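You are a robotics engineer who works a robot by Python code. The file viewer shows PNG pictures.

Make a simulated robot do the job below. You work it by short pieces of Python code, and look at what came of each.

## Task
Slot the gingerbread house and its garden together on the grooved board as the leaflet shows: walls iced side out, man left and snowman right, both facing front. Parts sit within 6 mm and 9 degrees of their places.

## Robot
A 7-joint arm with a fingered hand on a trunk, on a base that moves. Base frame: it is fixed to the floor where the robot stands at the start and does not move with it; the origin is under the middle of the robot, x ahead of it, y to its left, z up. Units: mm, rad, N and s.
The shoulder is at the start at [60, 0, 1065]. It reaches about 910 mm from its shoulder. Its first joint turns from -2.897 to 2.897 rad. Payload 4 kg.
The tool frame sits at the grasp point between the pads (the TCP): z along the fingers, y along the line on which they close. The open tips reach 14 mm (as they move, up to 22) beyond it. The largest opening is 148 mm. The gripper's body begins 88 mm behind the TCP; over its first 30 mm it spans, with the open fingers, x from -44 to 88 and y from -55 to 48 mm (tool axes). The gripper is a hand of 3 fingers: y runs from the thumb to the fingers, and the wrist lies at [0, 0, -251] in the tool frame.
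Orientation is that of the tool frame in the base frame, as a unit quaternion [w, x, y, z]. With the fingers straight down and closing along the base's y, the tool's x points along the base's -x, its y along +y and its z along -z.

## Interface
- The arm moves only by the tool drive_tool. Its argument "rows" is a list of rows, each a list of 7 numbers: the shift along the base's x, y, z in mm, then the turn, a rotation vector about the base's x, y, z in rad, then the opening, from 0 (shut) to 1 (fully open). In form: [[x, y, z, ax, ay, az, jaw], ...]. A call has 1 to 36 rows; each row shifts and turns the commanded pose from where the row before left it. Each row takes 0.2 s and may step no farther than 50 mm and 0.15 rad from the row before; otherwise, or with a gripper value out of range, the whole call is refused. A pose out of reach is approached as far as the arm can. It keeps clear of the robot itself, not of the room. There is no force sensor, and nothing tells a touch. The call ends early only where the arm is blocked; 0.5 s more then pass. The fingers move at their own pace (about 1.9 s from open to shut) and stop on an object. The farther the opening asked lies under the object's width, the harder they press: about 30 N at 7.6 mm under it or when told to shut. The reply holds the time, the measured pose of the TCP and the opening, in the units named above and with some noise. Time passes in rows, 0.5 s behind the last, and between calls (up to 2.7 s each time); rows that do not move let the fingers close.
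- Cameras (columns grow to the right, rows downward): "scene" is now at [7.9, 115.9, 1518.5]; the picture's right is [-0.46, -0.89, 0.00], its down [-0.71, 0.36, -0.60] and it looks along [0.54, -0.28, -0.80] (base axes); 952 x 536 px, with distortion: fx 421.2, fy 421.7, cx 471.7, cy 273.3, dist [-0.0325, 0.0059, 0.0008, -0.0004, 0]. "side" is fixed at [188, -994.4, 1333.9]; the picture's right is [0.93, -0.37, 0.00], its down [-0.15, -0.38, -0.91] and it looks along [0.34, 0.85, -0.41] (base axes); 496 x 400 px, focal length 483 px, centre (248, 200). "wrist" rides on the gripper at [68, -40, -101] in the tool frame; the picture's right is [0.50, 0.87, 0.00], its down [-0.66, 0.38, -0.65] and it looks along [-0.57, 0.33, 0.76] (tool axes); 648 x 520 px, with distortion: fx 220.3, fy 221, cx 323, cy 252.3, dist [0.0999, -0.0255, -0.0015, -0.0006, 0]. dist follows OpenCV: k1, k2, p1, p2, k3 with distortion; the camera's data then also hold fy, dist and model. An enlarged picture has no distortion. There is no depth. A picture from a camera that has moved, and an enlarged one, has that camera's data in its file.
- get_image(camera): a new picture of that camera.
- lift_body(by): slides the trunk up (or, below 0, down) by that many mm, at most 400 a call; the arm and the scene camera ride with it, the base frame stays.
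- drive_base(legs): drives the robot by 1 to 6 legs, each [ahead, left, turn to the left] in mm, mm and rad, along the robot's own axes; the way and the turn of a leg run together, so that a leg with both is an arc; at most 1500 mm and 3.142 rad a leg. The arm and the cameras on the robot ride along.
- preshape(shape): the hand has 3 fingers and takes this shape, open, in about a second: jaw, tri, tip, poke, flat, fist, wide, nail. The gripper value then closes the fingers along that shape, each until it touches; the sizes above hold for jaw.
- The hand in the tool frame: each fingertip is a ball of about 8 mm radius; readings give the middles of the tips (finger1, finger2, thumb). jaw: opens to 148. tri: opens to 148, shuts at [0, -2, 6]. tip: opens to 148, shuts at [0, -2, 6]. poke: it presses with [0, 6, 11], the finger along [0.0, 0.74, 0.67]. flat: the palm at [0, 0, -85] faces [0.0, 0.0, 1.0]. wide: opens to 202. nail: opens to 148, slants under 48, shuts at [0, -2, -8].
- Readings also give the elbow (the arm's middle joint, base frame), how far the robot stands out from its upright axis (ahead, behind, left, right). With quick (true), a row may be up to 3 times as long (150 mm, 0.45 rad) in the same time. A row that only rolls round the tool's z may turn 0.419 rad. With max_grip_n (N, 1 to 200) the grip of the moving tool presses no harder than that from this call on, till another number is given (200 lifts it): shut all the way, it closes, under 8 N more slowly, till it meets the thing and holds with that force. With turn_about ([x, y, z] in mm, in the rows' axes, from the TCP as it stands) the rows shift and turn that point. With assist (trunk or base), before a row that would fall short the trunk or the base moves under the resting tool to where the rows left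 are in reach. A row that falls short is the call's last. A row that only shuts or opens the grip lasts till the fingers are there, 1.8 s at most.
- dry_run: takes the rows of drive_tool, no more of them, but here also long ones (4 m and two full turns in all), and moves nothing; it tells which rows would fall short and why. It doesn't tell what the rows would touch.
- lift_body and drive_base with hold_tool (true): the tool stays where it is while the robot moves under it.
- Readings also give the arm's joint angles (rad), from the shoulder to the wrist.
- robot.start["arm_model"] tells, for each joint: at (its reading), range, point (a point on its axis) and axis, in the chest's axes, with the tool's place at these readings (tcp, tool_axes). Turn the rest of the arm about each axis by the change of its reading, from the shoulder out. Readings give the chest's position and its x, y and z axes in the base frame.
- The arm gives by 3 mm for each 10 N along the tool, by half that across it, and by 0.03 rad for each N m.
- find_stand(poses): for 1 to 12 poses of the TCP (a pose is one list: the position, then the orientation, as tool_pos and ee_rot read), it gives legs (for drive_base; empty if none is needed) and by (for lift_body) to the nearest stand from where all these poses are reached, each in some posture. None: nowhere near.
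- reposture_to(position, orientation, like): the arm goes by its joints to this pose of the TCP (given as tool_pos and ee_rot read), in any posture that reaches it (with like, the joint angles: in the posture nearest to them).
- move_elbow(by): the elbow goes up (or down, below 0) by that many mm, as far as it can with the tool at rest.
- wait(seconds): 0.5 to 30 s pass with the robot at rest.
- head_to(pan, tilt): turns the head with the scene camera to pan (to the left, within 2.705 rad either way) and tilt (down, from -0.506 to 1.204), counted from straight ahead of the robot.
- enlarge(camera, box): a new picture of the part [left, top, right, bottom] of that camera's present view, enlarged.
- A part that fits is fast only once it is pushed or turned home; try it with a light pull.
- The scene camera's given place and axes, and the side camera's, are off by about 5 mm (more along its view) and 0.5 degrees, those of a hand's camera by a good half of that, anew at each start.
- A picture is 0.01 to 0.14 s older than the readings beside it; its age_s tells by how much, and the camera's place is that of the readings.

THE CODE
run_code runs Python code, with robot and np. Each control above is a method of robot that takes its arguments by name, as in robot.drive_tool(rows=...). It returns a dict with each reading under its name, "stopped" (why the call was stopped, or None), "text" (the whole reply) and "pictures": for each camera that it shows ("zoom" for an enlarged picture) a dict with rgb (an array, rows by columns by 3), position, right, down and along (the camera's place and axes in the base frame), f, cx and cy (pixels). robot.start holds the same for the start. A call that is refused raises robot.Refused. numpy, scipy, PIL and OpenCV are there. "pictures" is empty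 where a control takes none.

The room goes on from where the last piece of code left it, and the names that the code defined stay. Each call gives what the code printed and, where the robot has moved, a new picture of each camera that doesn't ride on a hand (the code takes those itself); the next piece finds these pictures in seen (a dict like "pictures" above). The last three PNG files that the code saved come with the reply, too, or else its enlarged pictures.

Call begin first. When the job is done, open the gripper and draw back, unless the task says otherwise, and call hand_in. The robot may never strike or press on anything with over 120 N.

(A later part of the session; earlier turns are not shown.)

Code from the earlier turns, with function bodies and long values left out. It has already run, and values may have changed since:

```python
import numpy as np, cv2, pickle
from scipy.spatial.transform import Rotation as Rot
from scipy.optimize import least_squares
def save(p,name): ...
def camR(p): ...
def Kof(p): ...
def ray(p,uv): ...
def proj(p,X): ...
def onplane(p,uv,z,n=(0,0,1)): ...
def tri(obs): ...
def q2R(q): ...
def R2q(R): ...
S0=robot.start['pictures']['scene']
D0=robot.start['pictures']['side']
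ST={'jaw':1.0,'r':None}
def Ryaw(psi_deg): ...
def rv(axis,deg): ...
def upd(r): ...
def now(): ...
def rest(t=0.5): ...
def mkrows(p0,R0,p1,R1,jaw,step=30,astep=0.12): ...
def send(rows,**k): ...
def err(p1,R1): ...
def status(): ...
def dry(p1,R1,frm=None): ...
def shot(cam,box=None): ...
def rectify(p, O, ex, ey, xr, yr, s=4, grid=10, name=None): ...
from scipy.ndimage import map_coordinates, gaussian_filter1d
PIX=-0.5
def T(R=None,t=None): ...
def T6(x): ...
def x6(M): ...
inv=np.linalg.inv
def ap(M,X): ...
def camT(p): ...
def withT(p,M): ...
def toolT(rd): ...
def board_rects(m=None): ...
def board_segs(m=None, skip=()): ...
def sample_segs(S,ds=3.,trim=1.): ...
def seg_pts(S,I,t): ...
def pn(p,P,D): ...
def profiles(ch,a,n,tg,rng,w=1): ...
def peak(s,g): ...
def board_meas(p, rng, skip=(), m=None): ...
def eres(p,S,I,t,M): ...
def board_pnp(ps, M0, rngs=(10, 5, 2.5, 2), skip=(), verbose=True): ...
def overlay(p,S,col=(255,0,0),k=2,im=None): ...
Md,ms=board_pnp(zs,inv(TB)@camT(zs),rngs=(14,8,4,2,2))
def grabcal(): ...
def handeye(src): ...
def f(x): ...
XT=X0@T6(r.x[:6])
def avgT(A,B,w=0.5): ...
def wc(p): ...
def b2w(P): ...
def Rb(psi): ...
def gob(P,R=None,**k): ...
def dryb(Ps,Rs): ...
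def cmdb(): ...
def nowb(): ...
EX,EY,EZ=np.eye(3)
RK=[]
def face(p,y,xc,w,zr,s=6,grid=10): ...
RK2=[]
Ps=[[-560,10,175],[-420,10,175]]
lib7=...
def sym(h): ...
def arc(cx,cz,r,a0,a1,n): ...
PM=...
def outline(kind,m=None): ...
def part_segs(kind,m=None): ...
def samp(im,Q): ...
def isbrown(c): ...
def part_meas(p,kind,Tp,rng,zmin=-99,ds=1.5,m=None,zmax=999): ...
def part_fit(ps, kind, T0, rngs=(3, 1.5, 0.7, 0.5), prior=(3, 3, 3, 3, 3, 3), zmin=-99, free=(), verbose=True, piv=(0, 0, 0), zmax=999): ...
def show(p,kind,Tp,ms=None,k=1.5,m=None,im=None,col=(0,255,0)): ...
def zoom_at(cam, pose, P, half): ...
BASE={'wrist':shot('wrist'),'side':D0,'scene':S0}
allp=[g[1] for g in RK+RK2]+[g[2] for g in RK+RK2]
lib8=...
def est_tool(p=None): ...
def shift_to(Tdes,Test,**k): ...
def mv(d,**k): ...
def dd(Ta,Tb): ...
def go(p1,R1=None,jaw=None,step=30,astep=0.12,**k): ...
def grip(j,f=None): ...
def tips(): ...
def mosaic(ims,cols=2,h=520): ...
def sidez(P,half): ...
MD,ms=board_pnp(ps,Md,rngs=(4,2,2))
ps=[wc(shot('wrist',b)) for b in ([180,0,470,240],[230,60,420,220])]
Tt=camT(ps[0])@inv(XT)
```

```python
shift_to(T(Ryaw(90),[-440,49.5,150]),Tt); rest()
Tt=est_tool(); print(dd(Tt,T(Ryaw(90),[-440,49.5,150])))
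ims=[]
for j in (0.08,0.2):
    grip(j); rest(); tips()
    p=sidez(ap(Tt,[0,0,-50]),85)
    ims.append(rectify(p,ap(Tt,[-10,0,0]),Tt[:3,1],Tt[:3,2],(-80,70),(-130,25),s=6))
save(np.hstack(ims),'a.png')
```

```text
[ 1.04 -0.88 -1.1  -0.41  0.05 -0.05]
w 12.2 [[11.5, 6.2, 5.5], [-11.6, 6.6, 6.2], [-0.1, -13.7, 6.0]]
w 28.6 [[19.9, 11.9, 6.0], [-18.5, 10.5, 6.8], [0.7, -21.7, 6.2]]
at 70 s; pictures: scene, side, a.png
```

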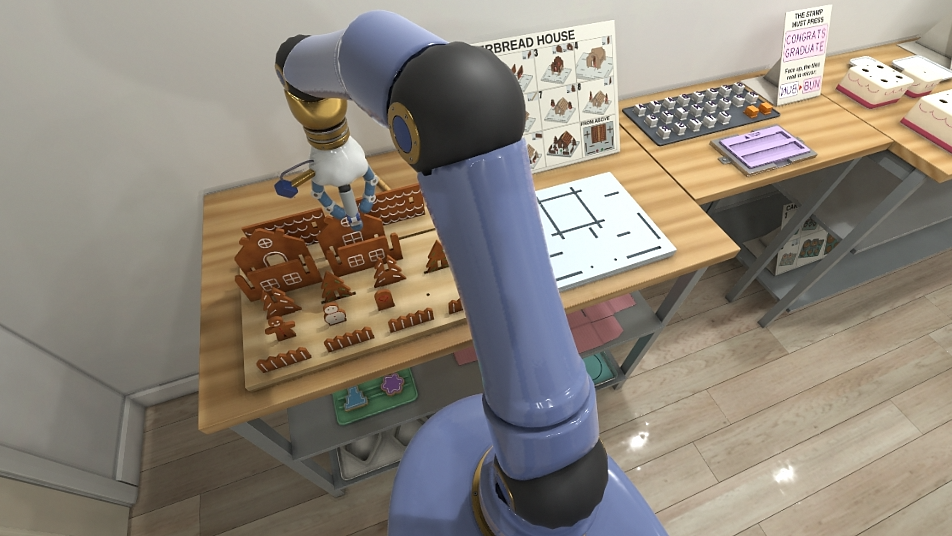

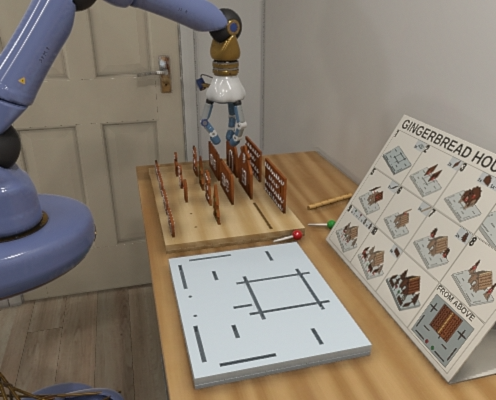

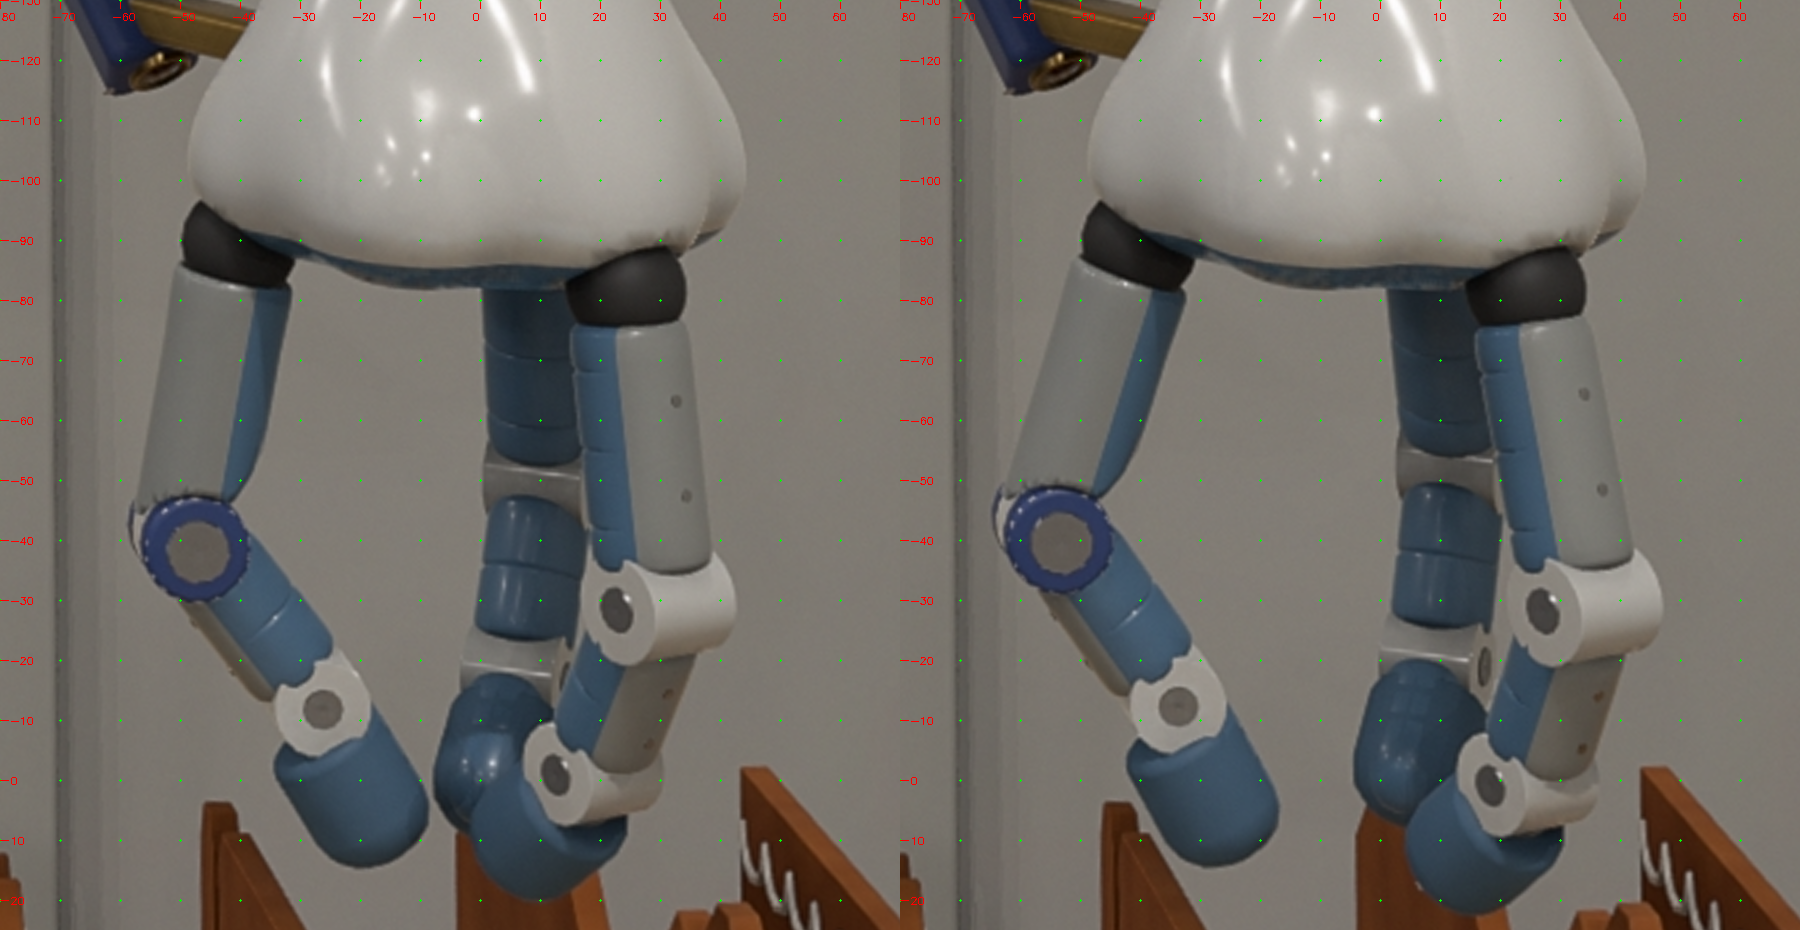

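```python
mv([0,0,-50],step=15); rest()
Tt=est_tool(); print(dd(Tt,T(Ryaw(90),[-440,49.5,100])))
shift_to(T(Ryaw(90),[-440,49.5,66]),Tt,step=10); rest()
ps=[wc(shot('wrist',b)) for b in ([180,0,470,240],[230,60,420,220])]
Tt=camT(ps[0])@inv(XT); print(dd(Tt,T(Ryaw(90),[-440,49.5,66])))
Tp,m,ms=part_fit(ps,'wall',T(None,[-440,46,0]),zmin=3,prior=(1,1,1,.5,.3,.3))
print('part in tool',x6(inv(Tt)@Tp))
save(mosaic([shot('wrist'),show(ps[0],'wall',Tp,ms[0]),show(ps[1],'wall',Tp,ms[1]),sidez([-440,46,80],70)]),'a.png')
```

```text
[ 1.74  0.4  -2.9  -0.35  0.12 -0.08]
[-0.43 -0.37  0.13  0.04 -0.03 -0.08]
wall n [88, 81] med 0.02 pose [-439.74   45.78    0.56   -0.23    0.17    0.07] d [ 0.26 -0.22  0.56 -0.23  0.17  0.07] sd [0.06 0.28 0.33 0.28 0.08 0.11] {}
part in tool [  -0.66   -3.4    65.57   -0.24 -179.8    -0.43]
at 74 s; pictures: scene, side, a.png
```

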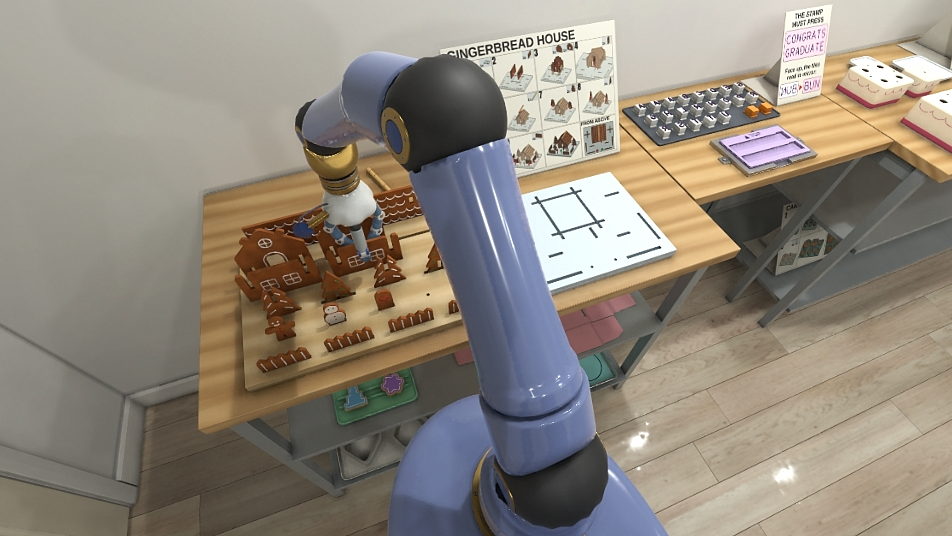

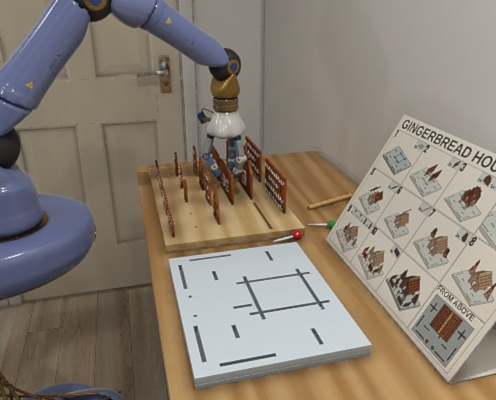

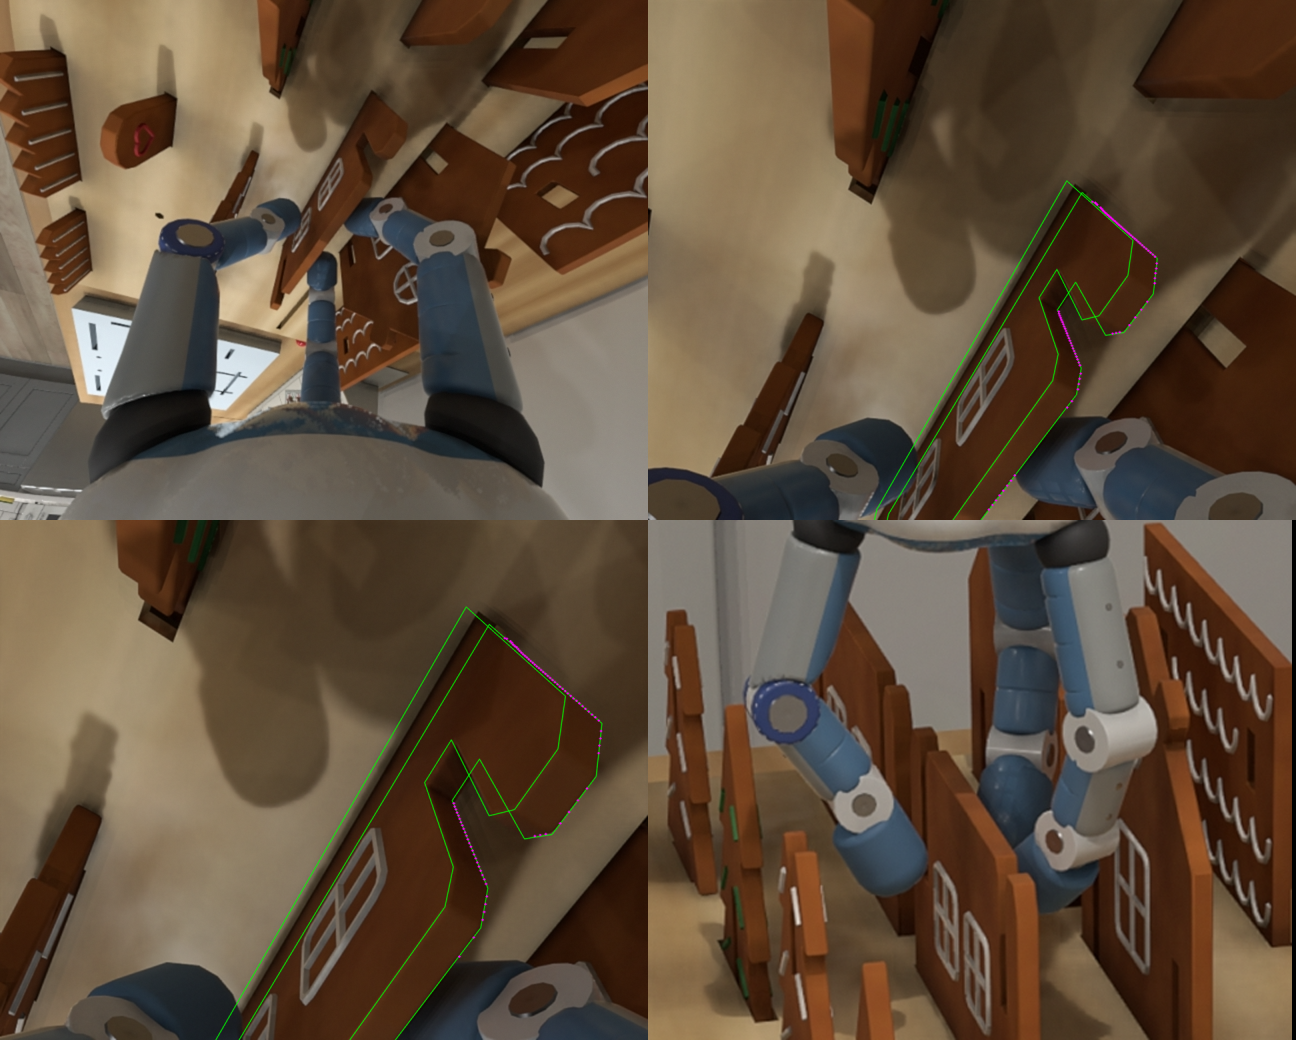

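```python
grip(0.12,15); tips(); grip(0.0,15); rest(); tips()
ps=[wc(shot('wrist',b)) for b in ([180,0,470,240],[230,60,420,220],[230,180,420,330])]
Tt=camT(ps[0])@inv(XT); print(dd(Tt,T(Ryaw(90),[-440,49.5,66])))
Tp,m,ms=part_fit(ps,'wall',Tp,zmin=3,prior=(1,1,1,1,.5,.5))
print('part in tool',x6(inv(Tt)@Tp))
save(mosaic([show(ps[2],'wall',Tp,ms[2]),show(ps[0],'wall',Tp,ms[0]),show(ps[1],'wall',Tp,ms[1]),sidez([-440,46,80],70)]),'a.png')
```

```text
w 18.1 [[13.5, 7.6, 4.7], [-13.4, 8.1, 5.1], [1.2, -15.7, 6.0]]
w 8.4 [[6.5, 5.5, 3.5], [-4.0, 3.9, 4.7], [-0.8, -12.3, 4.6]]
[-1.13 -0.83  0.53 -0.01 -0.08 -0.08]
wall n [84, 85, 81] med 0.07 pose [-441.1    45.07    1.08    0.85   -0.11    0.19] d [-1.36 -0.7   0.51  1.09 -0.27  0.11] sd [0.07 0.24 0.25 0.23 0.08 0.04] {}
part in tool [  0.05  -3.59  65.45   0.42 179.96  -1.35]
at 76 s; pictures: scene, side, a.png
```

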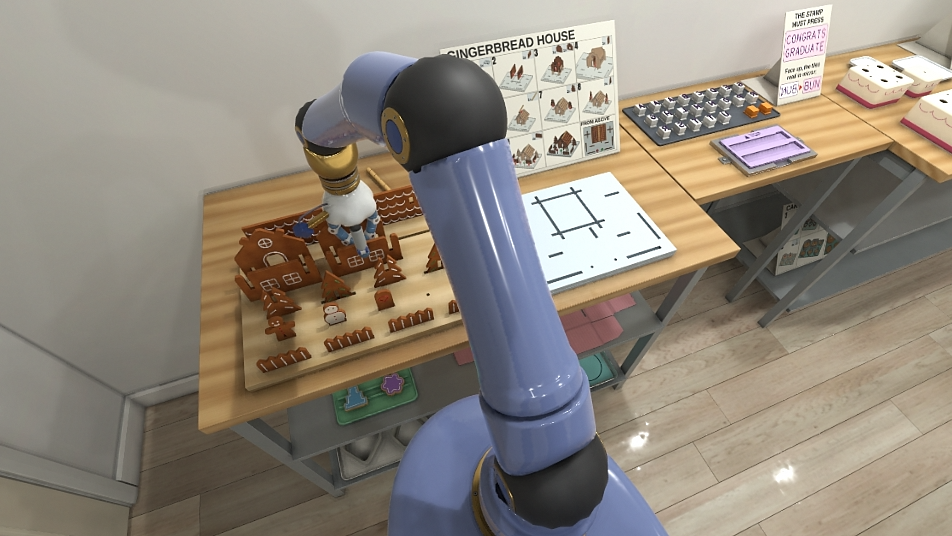

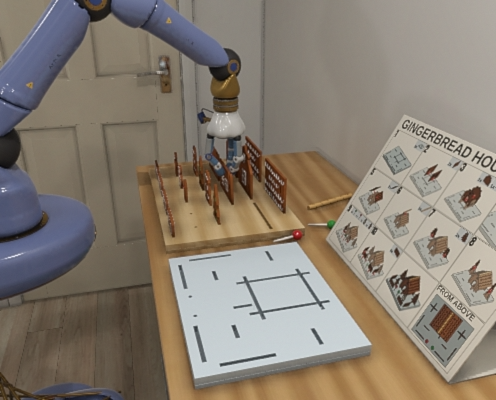

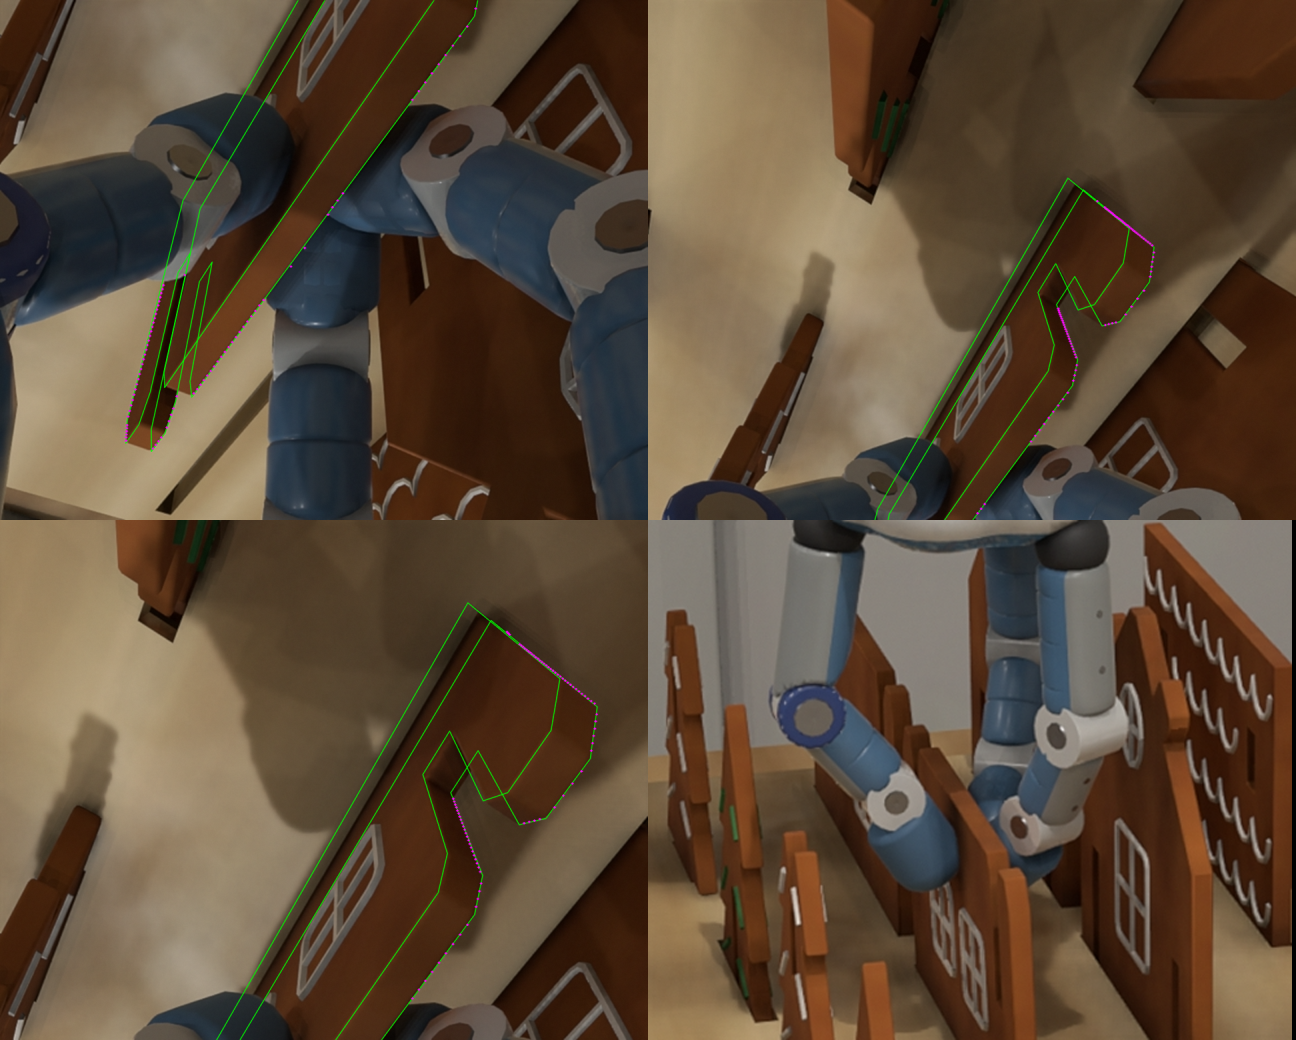

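```python
G=inv(Tt)@Tp
mv([0,0,16],step=4); mv([0,0,24],step=8); rest(); tips()
WB=([180,0,470,240],[250,60,420,220],[230,170,400,320])
ps=[wc(shot('wrist',b)) for b in WB]
Tt=camT(ps[0])@inv(XT); print(dd(Tt,cmdb()))
Tp,m,ms=part_fit(ps,'wall',Tt@G,prior=(2,2,2,3,3,3),piv=(0,0,60),rngs=(4,2,1,.5),free=('d',))
print('part in tool',x6(inv(Tt)@Tp))
sd=sidez([-440,46,80],80)
save(mosaic([show(ps[2],'wall',Tp,ms[2],m=m),show(ps[0],'wall',Tp,ms[0],m=m),show(ps[1],'wall',Tp,ms[1],m=m),show(sd,'wall',Tp,m=m)]),'a.png')
```

```text
w 8.3 [[6.5, 5.5, 3.5], [-4.0, 3.9, 4.7], [-0.8, -12.3, 4.6]]
[-1.36  3.12 -3.01 -0.09  0.04 -0.29]
wall n [158, 166, 120] med 0.04 pose [-440.95   47.8    41.53    2.8     0.17    0.48] d [0.08 0.16 0.49 1.84 0.28 0.3 ] sd [0.03 0.08 0.29 0.16 0.05 0.03] {'d': 11.25}
part in tool [   0.27   -1.51   64.89   -0.88 -179.7     4.23]
at 79 s; pictures: scene, side, a.png
```

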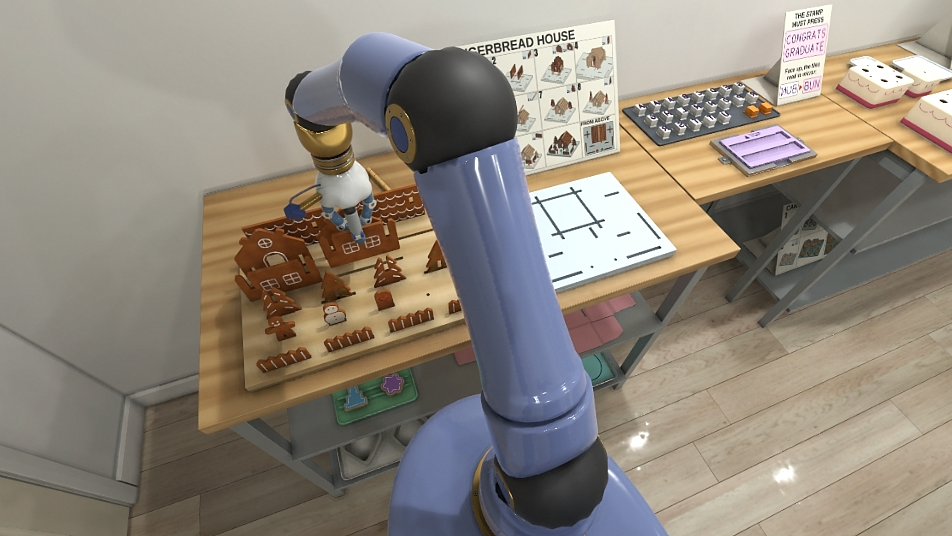

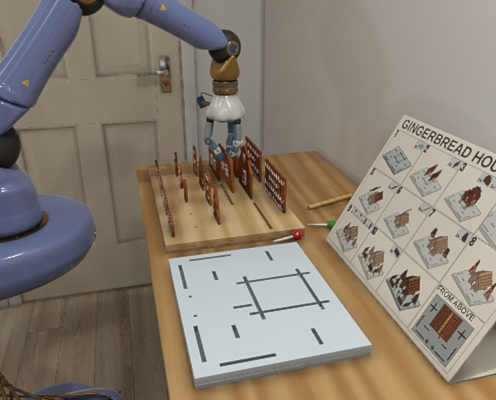

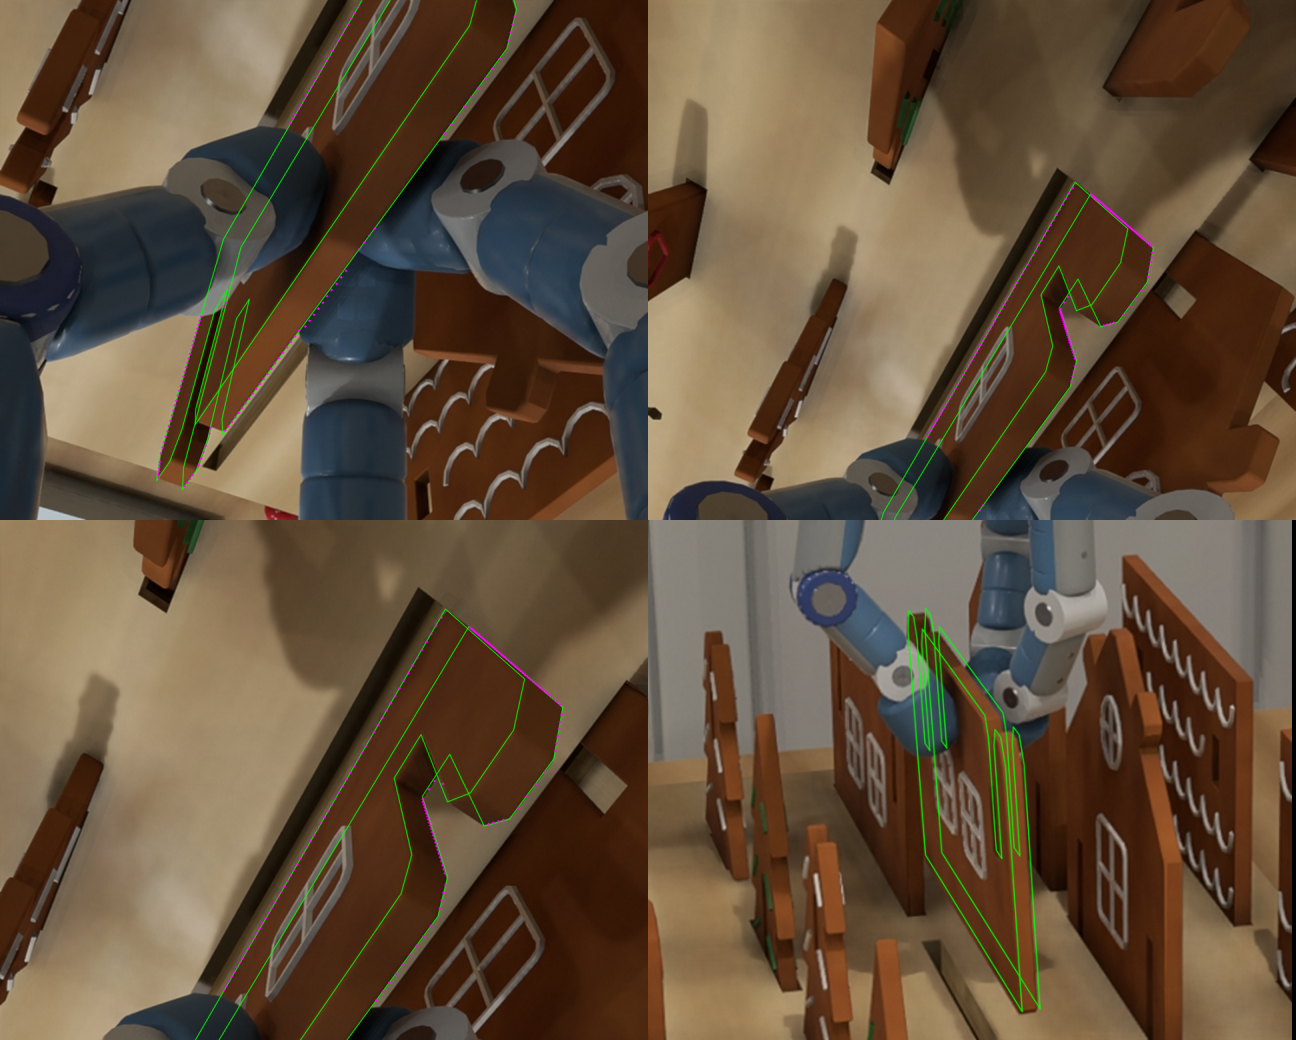

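```python
G=inv(Tt)@Tp
def Pz(x,y,z,yaw): return T(rv(EZ,yaw),[x,y,z])
mv([0,-10,110]); 
r=upd(robot.lift_body(by=70,hold_tool=True)); status(); print(err(*ST['cmd']))
Tg=Pz(45,45,40,90)@inv(G)
print(dryb([[-170,0,200],Tg[:3,3]+[0,0,20],Tg[:3,3]-[0,0,40]],[Ryaw(135),Tg[:3,:3],Tg[:3,:3]]))
```

```text
pos [547.8, 60.3, 1075.6] q [0.001, 0.751, 0.661, -0.001] w 8.0 tips [[6.5, 5.5, 3.5], [-4.0, 3.9, 4.7], [-0.8, -12.3, 4.6]] 
  J [0.073, 0.463, 0.274, 1.522, -0.133, 1.175, 0.353] elbow [241.5, -4.4, 1420.1] chest [0.0, -0.2, 1131.6] base [1.0, 2.4, 0.002] t 81.7
(array([-2.74,  1.09,  2.39]), array([ 0.02, -0.19,  0.29]))
every row is in reach
fingertips at the last pose, as now bent (base frame): [[490.0, -410.0, 919.0], [501.0, -413.0, 917.0], [495.0, -428.0, 918.0]]
at 82 s; pictures: scene, side
```

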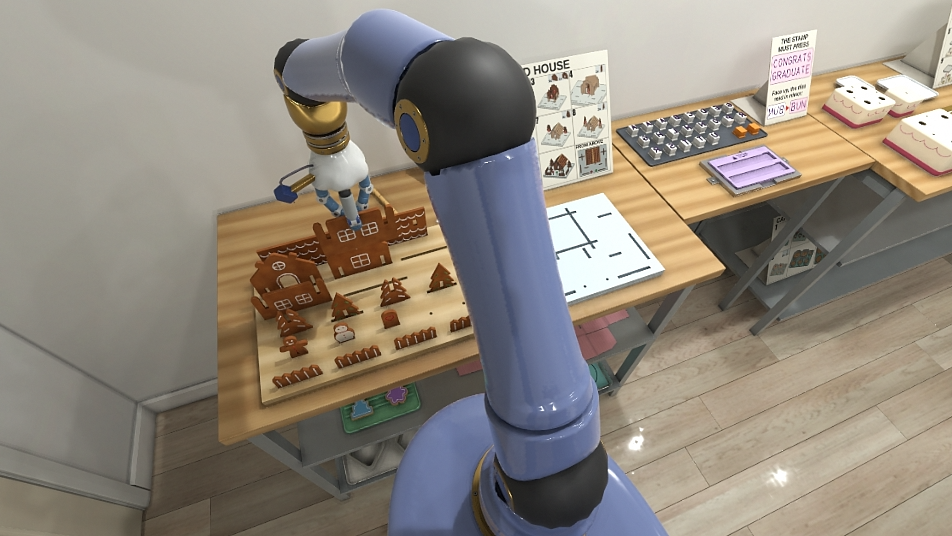

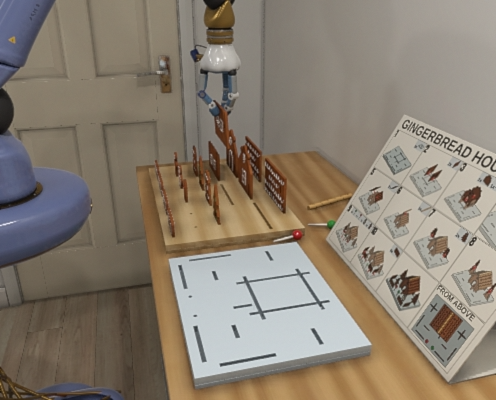

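```python
lib9=r'''
def Pz(x,y,z,yaw): return T(rv(EZ,yaw),[x,y,z])
WB=([180,0,470,240],[250,60,420,220],[230,170,400,320],[20,0,330,250],[320,0,630,250],[190,150,450,370])
H={}   # held part: kind, G (part in tool), piv
def board_pnp(ps,M0,rngs=(10,5,2.5,2),skip=(),verbose=True,prior=None):
    if isinstance(ps,dict): ps=[ps]
    S=board_segs(None,skip); M=M0; x=np.zeros(6)
    for rng in rngs:
        ms=[board_meas(withT(p,M),rng,skip) for p in ps]
        def f(x):
            e=np.concatenate([eres(withT(p,M0@T6(x)),S,*m) for p,m in zip(ps,ms) if len(m[0])]); f.e=e
            c=max(0.3,rng/6); e=np.sign(e)*c*np.sqrt(np.log1p((e/c)**2))
            return np.r_[e/0.5,x/np.array(prior or (5,5,5,1,1,1))]
        r=least_squares(f,x); x=r.x; f(x); M=M0@T6(x)
    sd=np.sqrt(np.diag(inv(r.jac.T@r.jac)))
    if verbose: print('pnp n',len(f.e),'med px %.2f'%np.median(abs(f.e)),'corr',dd(M,M0),'sd',sd)
    return M,ms
USED=set()
def measure(goal=None,side=True,zmin=-99,rngs=(3,1.5,.7,.5),prior=(1.5,1.5,1.5,2,2,2),free=(),pic='a.png',wb=None,brng=(8,4,2.5,2),half=None):
    kind=H['kind']
    ps=[wc(shot('wrist',b)) for b in (wb or WB)]
    M,bm=board_pnp(ps,camT(ps[0]),rngs=brng,skip=USED); ps=[withT(p,M) for p in ps]
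    Tt=M@inv(XT); T0=Tt@H['G']; pp=list(ps)
    hh=outline(kind)[0]; c=ap(T0,[0,0,(hh[:,1].max()+hh[:,1].min())/2])
    sd=sidez(c,half or max(35,np.ptp(hh[:,1])*0.6,np.ptp(hh[:,0])*0.55))
    if side: pp.append(sd)
    Tp,m,ms=part_fit(pp,kind,T0,rngs=rngs,prior=prior,zmin=zmin,piv=H['piv'],free=free,verbose=bool(free))
    G=inv(Tt)@Tp; print('  n',[len(a[0]) for a in ms],'in-hand change',x6(inv(H['G'])@G)); H['G']=G; H['Tp']=Tp; H['Tt']=Tt; H['ps']=pp; H['m']=m
    if goal is not None: print('  part-goal',dd(Tp,goal))
    if pic:
        ims=[show(pp[i],kind,Tp,ms[i],m=m,im=overlay(pp[i],board_segs(),k=1.5)) for i in (0,1,2)]+[show(sd,kind,Tp,ms[-1] if side else None,k=2,m=m,im=overlay(sd,board_segs(),k=2))]
        save(mosaic(ims,h=640),pic)
    return Tp
def correct(goal,**k): 
    r=shift_to(goal@inv(H['G']),H['Tt'],**k); rest(); return r
def up(goal,h): return T(None,[0,0,h])@goal
'''
open('lib9.py','w').write(lib9); exec(lib9)
H.update(kind='wall',G=G,piv=(0,0,60))
goal=Pz(45,45,0,90)
gob([-170,0,200],Ryaw(135)); gob(Tg[:3,3]+[0,0,20],Tg[:3,:3]); gob(Tg[:3,3],Tg[:3,:3],step=10); rest(); status()
Tp=measure(goal,free=('t','w','h','d','s','sb'))
```

```text
pos [496.0, -416.3, 963.0] q [0.002, 0.07, 0.997, -0.025] w 8.0 tips [[6.5, 5.5, 3.5], [-3.3, 4.0, 4.0], [-0.8, -12.3, 4.6]] 
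  J [0.93, 0.923, 0.354, 1.107, -0.351, 1.133, -1.997] elbow [242.6, -223.5, 1310.0] chest [-0.2, -0.3, 1135.4] base [1.0, 2.4, 0.002] t 87.5
pnp n 1086 med px 0.09 corr [ 0.43 -0.31  0.75  0.06  0.04 -0.  ] sd [0.04 0.06 0.03 0.02 0.01 0.01]
wall n [158, 166, 103, 24, 136, 135, 346] med 0.03 pose [45.65 47.04 39.77  0.3  -0.08 90.04] d [ 0.11  0.26 -0.3   0.22 -0.04  0.29] sd [0.02 0.03 0.92 0.05 0.03 0.02] {'t': 5.56, 'w': 67.87, 'h': 73.44, 'd': 11.92, 's': 3.88, 'sb': 32.44}
  n [158, 166, 103, 24, 136, 135, 346] in-hand change [ 0.15  0.48 -0.3   0.22 -0.04  0.29]
  part-goal [ 0.65  2.04 39.77  0.24  0.15  0.04]
at 88 s; pictures: scene, side, a.png
```

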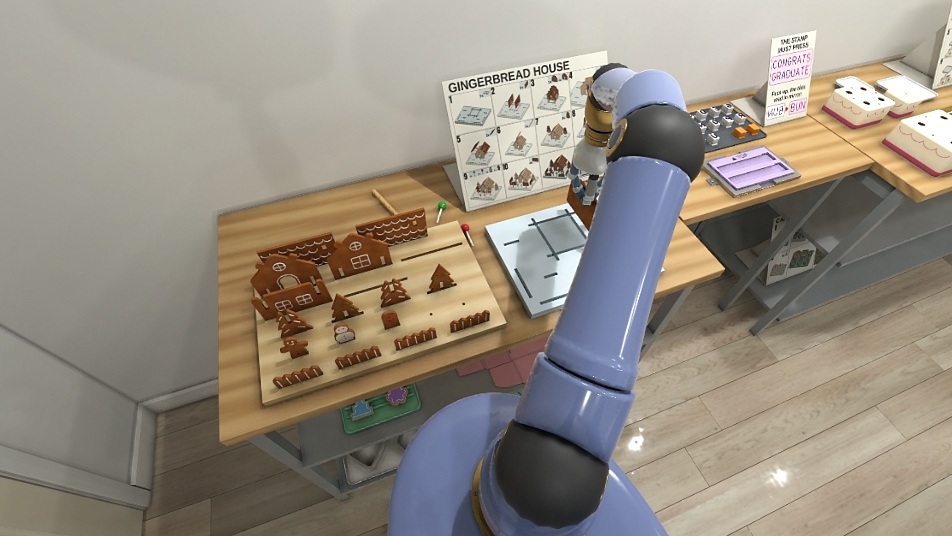

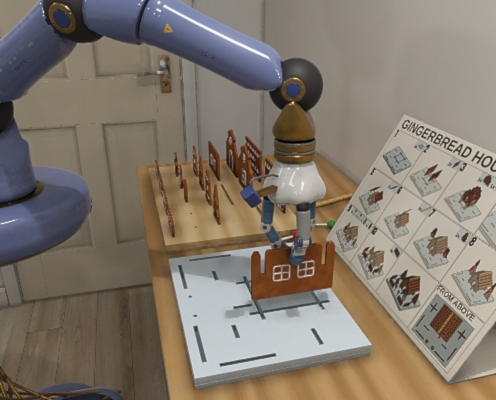

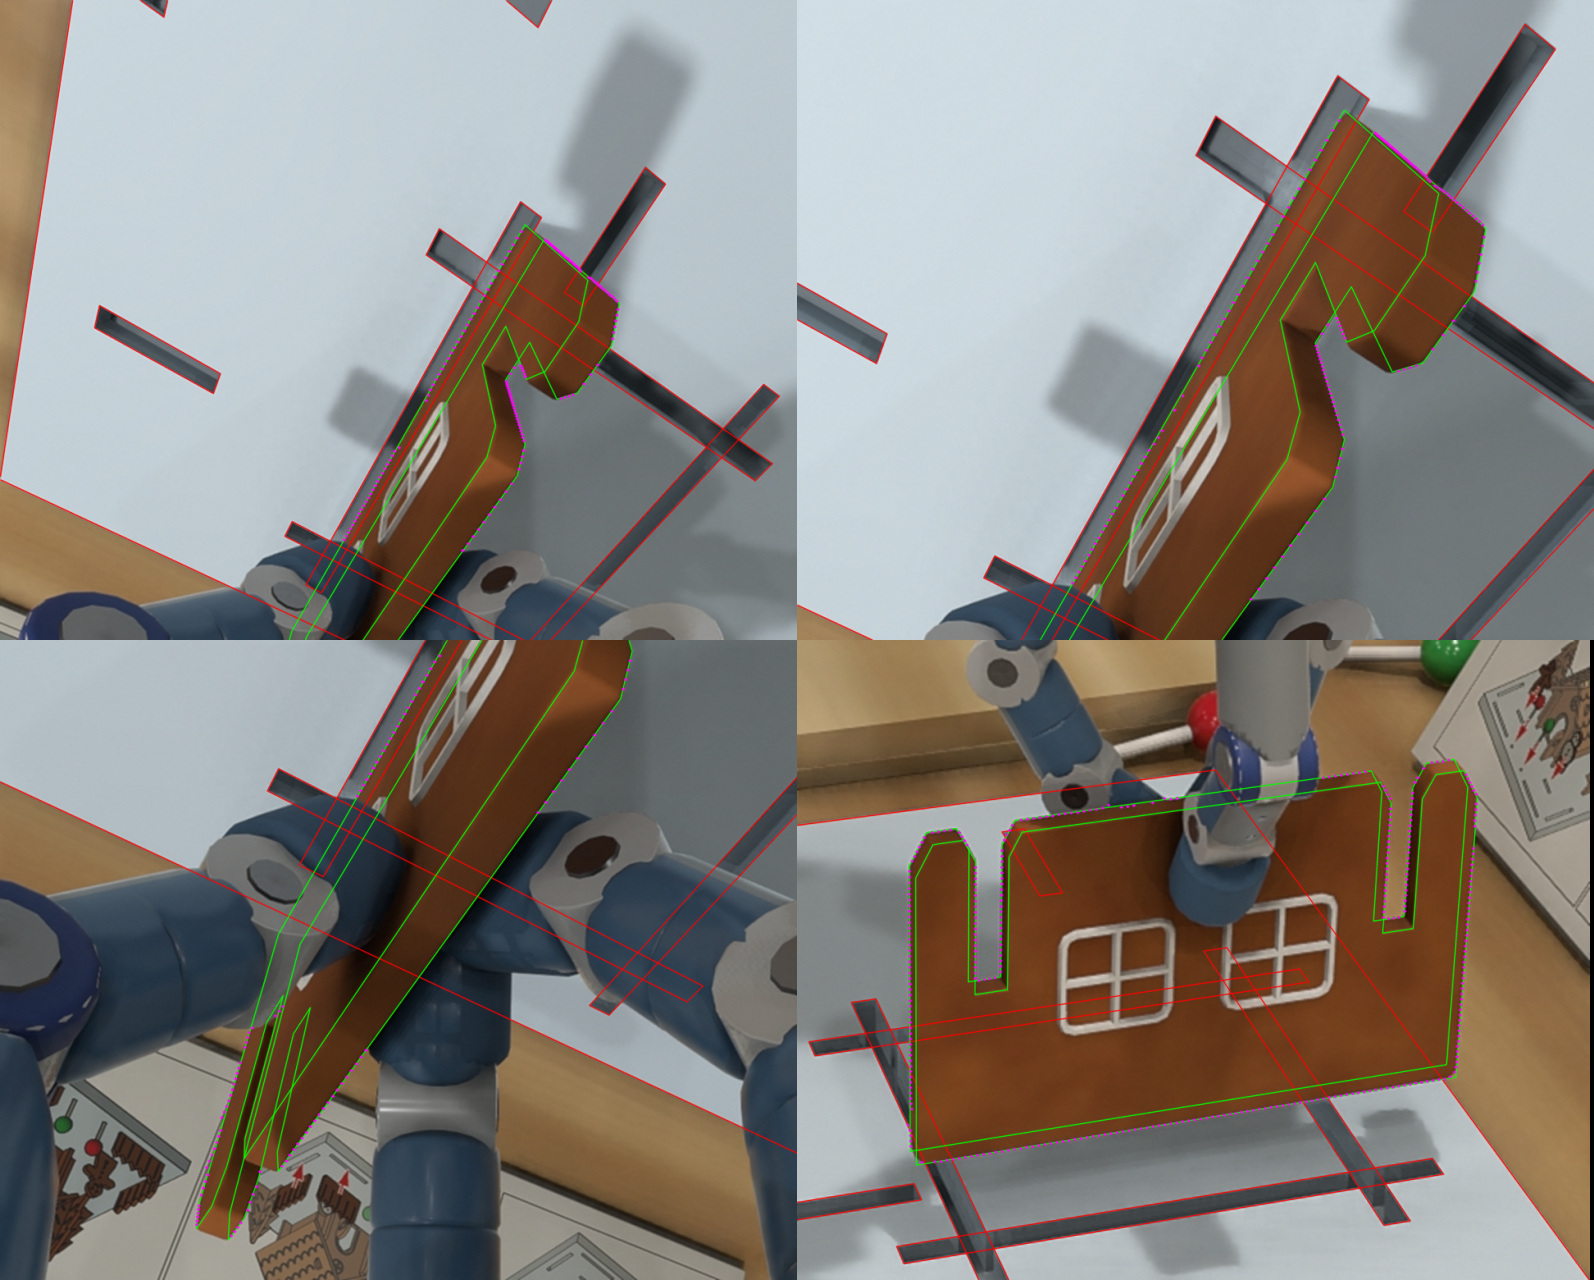

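```python
PM['wall'].update(t=5.6,w=67.87,h=73.5,d=12,s=3.85,sb=32.45)
for h in (20,16,14.5):
    correct(up(goal,h),step=6); Tp=measure(goal)
```

```text
pnp n 900 med px 0.08 corr [ 0.14 -0.66 -0.19  0.02  0.05  0.02] sd [0.04 0.05 0.02 0.01 0.01 0.01]
  n [154, 158, 96, 17, 138, 122, 349] in-hand change [-0.01  0.02 -0.01  0.04  0.01  0.01]
  part-goal [ 0.01  0.91 19.76  0.23  0.2   0.05]
pnp n 857 med px 0.09 corr [-0.53 -0.72 -0.36  0.05  0.03 -0.08] sd [0.04 0.05 0.02 0.01 0.01 0.01]
  n [156, 158, 94, 15, 141, 124, 346] in-hand change [ 0.01  0.01 -0.14 -0.02  0.01 -0.01]
  part-goal [-0.49  0.52 15.32 -0.43 -0.12  0.04]
pnp n 868 med px 0.10 corr [ 0.09 -0.75  0.87  0.08 -0.   -0.02] sd [0.04 0.05 0.02 0.01 0.01 0.01]
  n [135, 157, 93, 3, 124, 108, 351] in-hand change [-0.01 -0.01  0.02 -0.    0.01  0.  ]
  part-goal [-0.24 -0.36 14.49  0.03 -0.28  0.04]
at 91 s; pictures: scene, side, a.png
```

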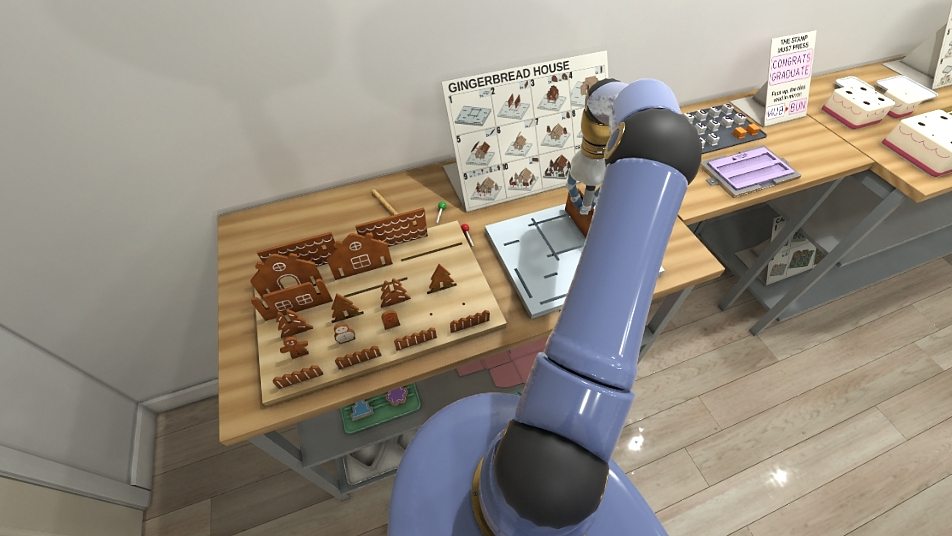

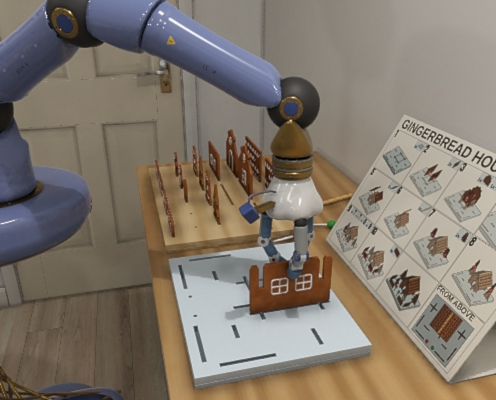

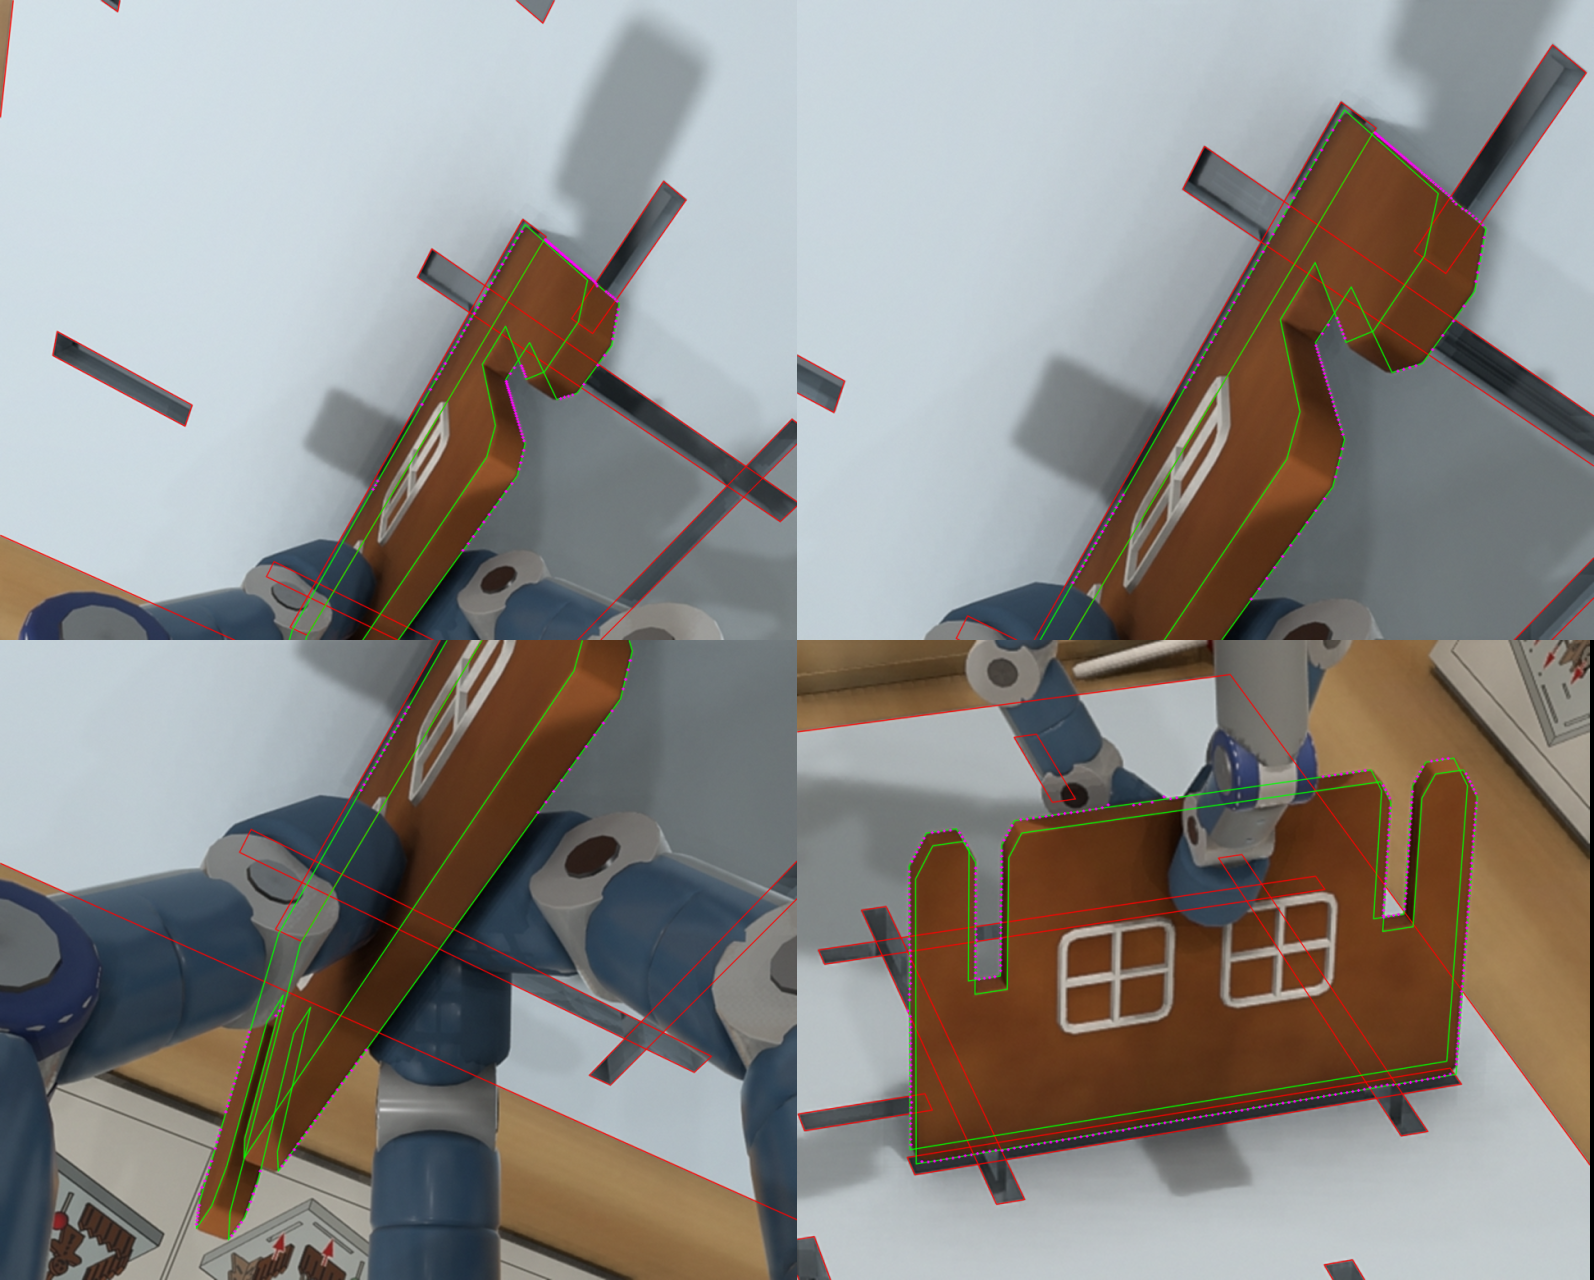

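```python
lib10=r'''
def stepto(goal,h,gain=0.6,step=4,ax=EZ):
    # lower to height h over the goal (along ax), correcting part of the sideways error
    Tp=H['Tp']; e=dd(Tp,goal); ax=np.array(ax,float); lat=e[:3]-(e[:3]@ax)*ax
    Tn=T(Rot.from_rotvec(np.radians(e[3:]*(1-gain))).as_matrix()@goal[:3,:3],goal[:3,3]+lat*(1-gain)+h*ax)
    correct(Tn,step=step)
def insert(goal,hs,gain=0.6,tol=1.3,**k):
    for h in hs:
        G0=H['G']; stepto(goal,h,gain); Tp=measure(goal,zmin=max(-99,1.5-h) if h<14 else -99,**k)
        e=dd(Tp,goal); c=x6(inv(G0)@H['G'])
        if e[2]-h>tol or abs(c[:3]).max()>1.2 or abs(c[3:]).max()>1.2: print('CHECK at',h); return False
    return True
'''
open('lib10.py','w').write(lib10); exec(lib10)
print(insert(goal,(10.5,6,1.5)))
```

```text
pnp n 839 med px 0.10 corr [-0.57  1.12  0.25  0.03  0.06 -0.01] sd [0.04 0.05 0.02 0.01 0.01 0.01]
  n [104, 107, 78, 0, 103, 100, 256] in-hand change [-0.12 -0.78  0.08 -0.72  0.1   0.27]
  part-goal [-1.16 -0.56 11.11  0.1  -0.55  0.32]
pnp n 803 med px 0.09 corr [-0.56 -0.91 -0.46  0.01  0.03 -0.01] sd [0.04 0.05 0.02 0.01 0.01 0.01]
  n [99, 103, 77, 0, 99, 101, 248] in-hand change [ 0.08  0.44 -0.03  0.44 -0.09 -0.16]
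  part-goal [ 0.26 -0.63  6.64  0.19 -0.07  0.15]
pnp n 798 med px 0.08 corr [-0.59 -1.08  0.35  0.04 -0.01  0.08] sd [0.04 0.05 0.02 0.01 0.01 0.01]
  n [98, 102, 82, 0, 99, 101, 243] in-hand change [ 0.01  0.12  0.01  0.12 -0.02  0.22]
  part-goal [ 0.38 -0.01  1.11 -0.26  0.23 -0.11]
True
at 95 s; pictures: scene, side, a.png
```

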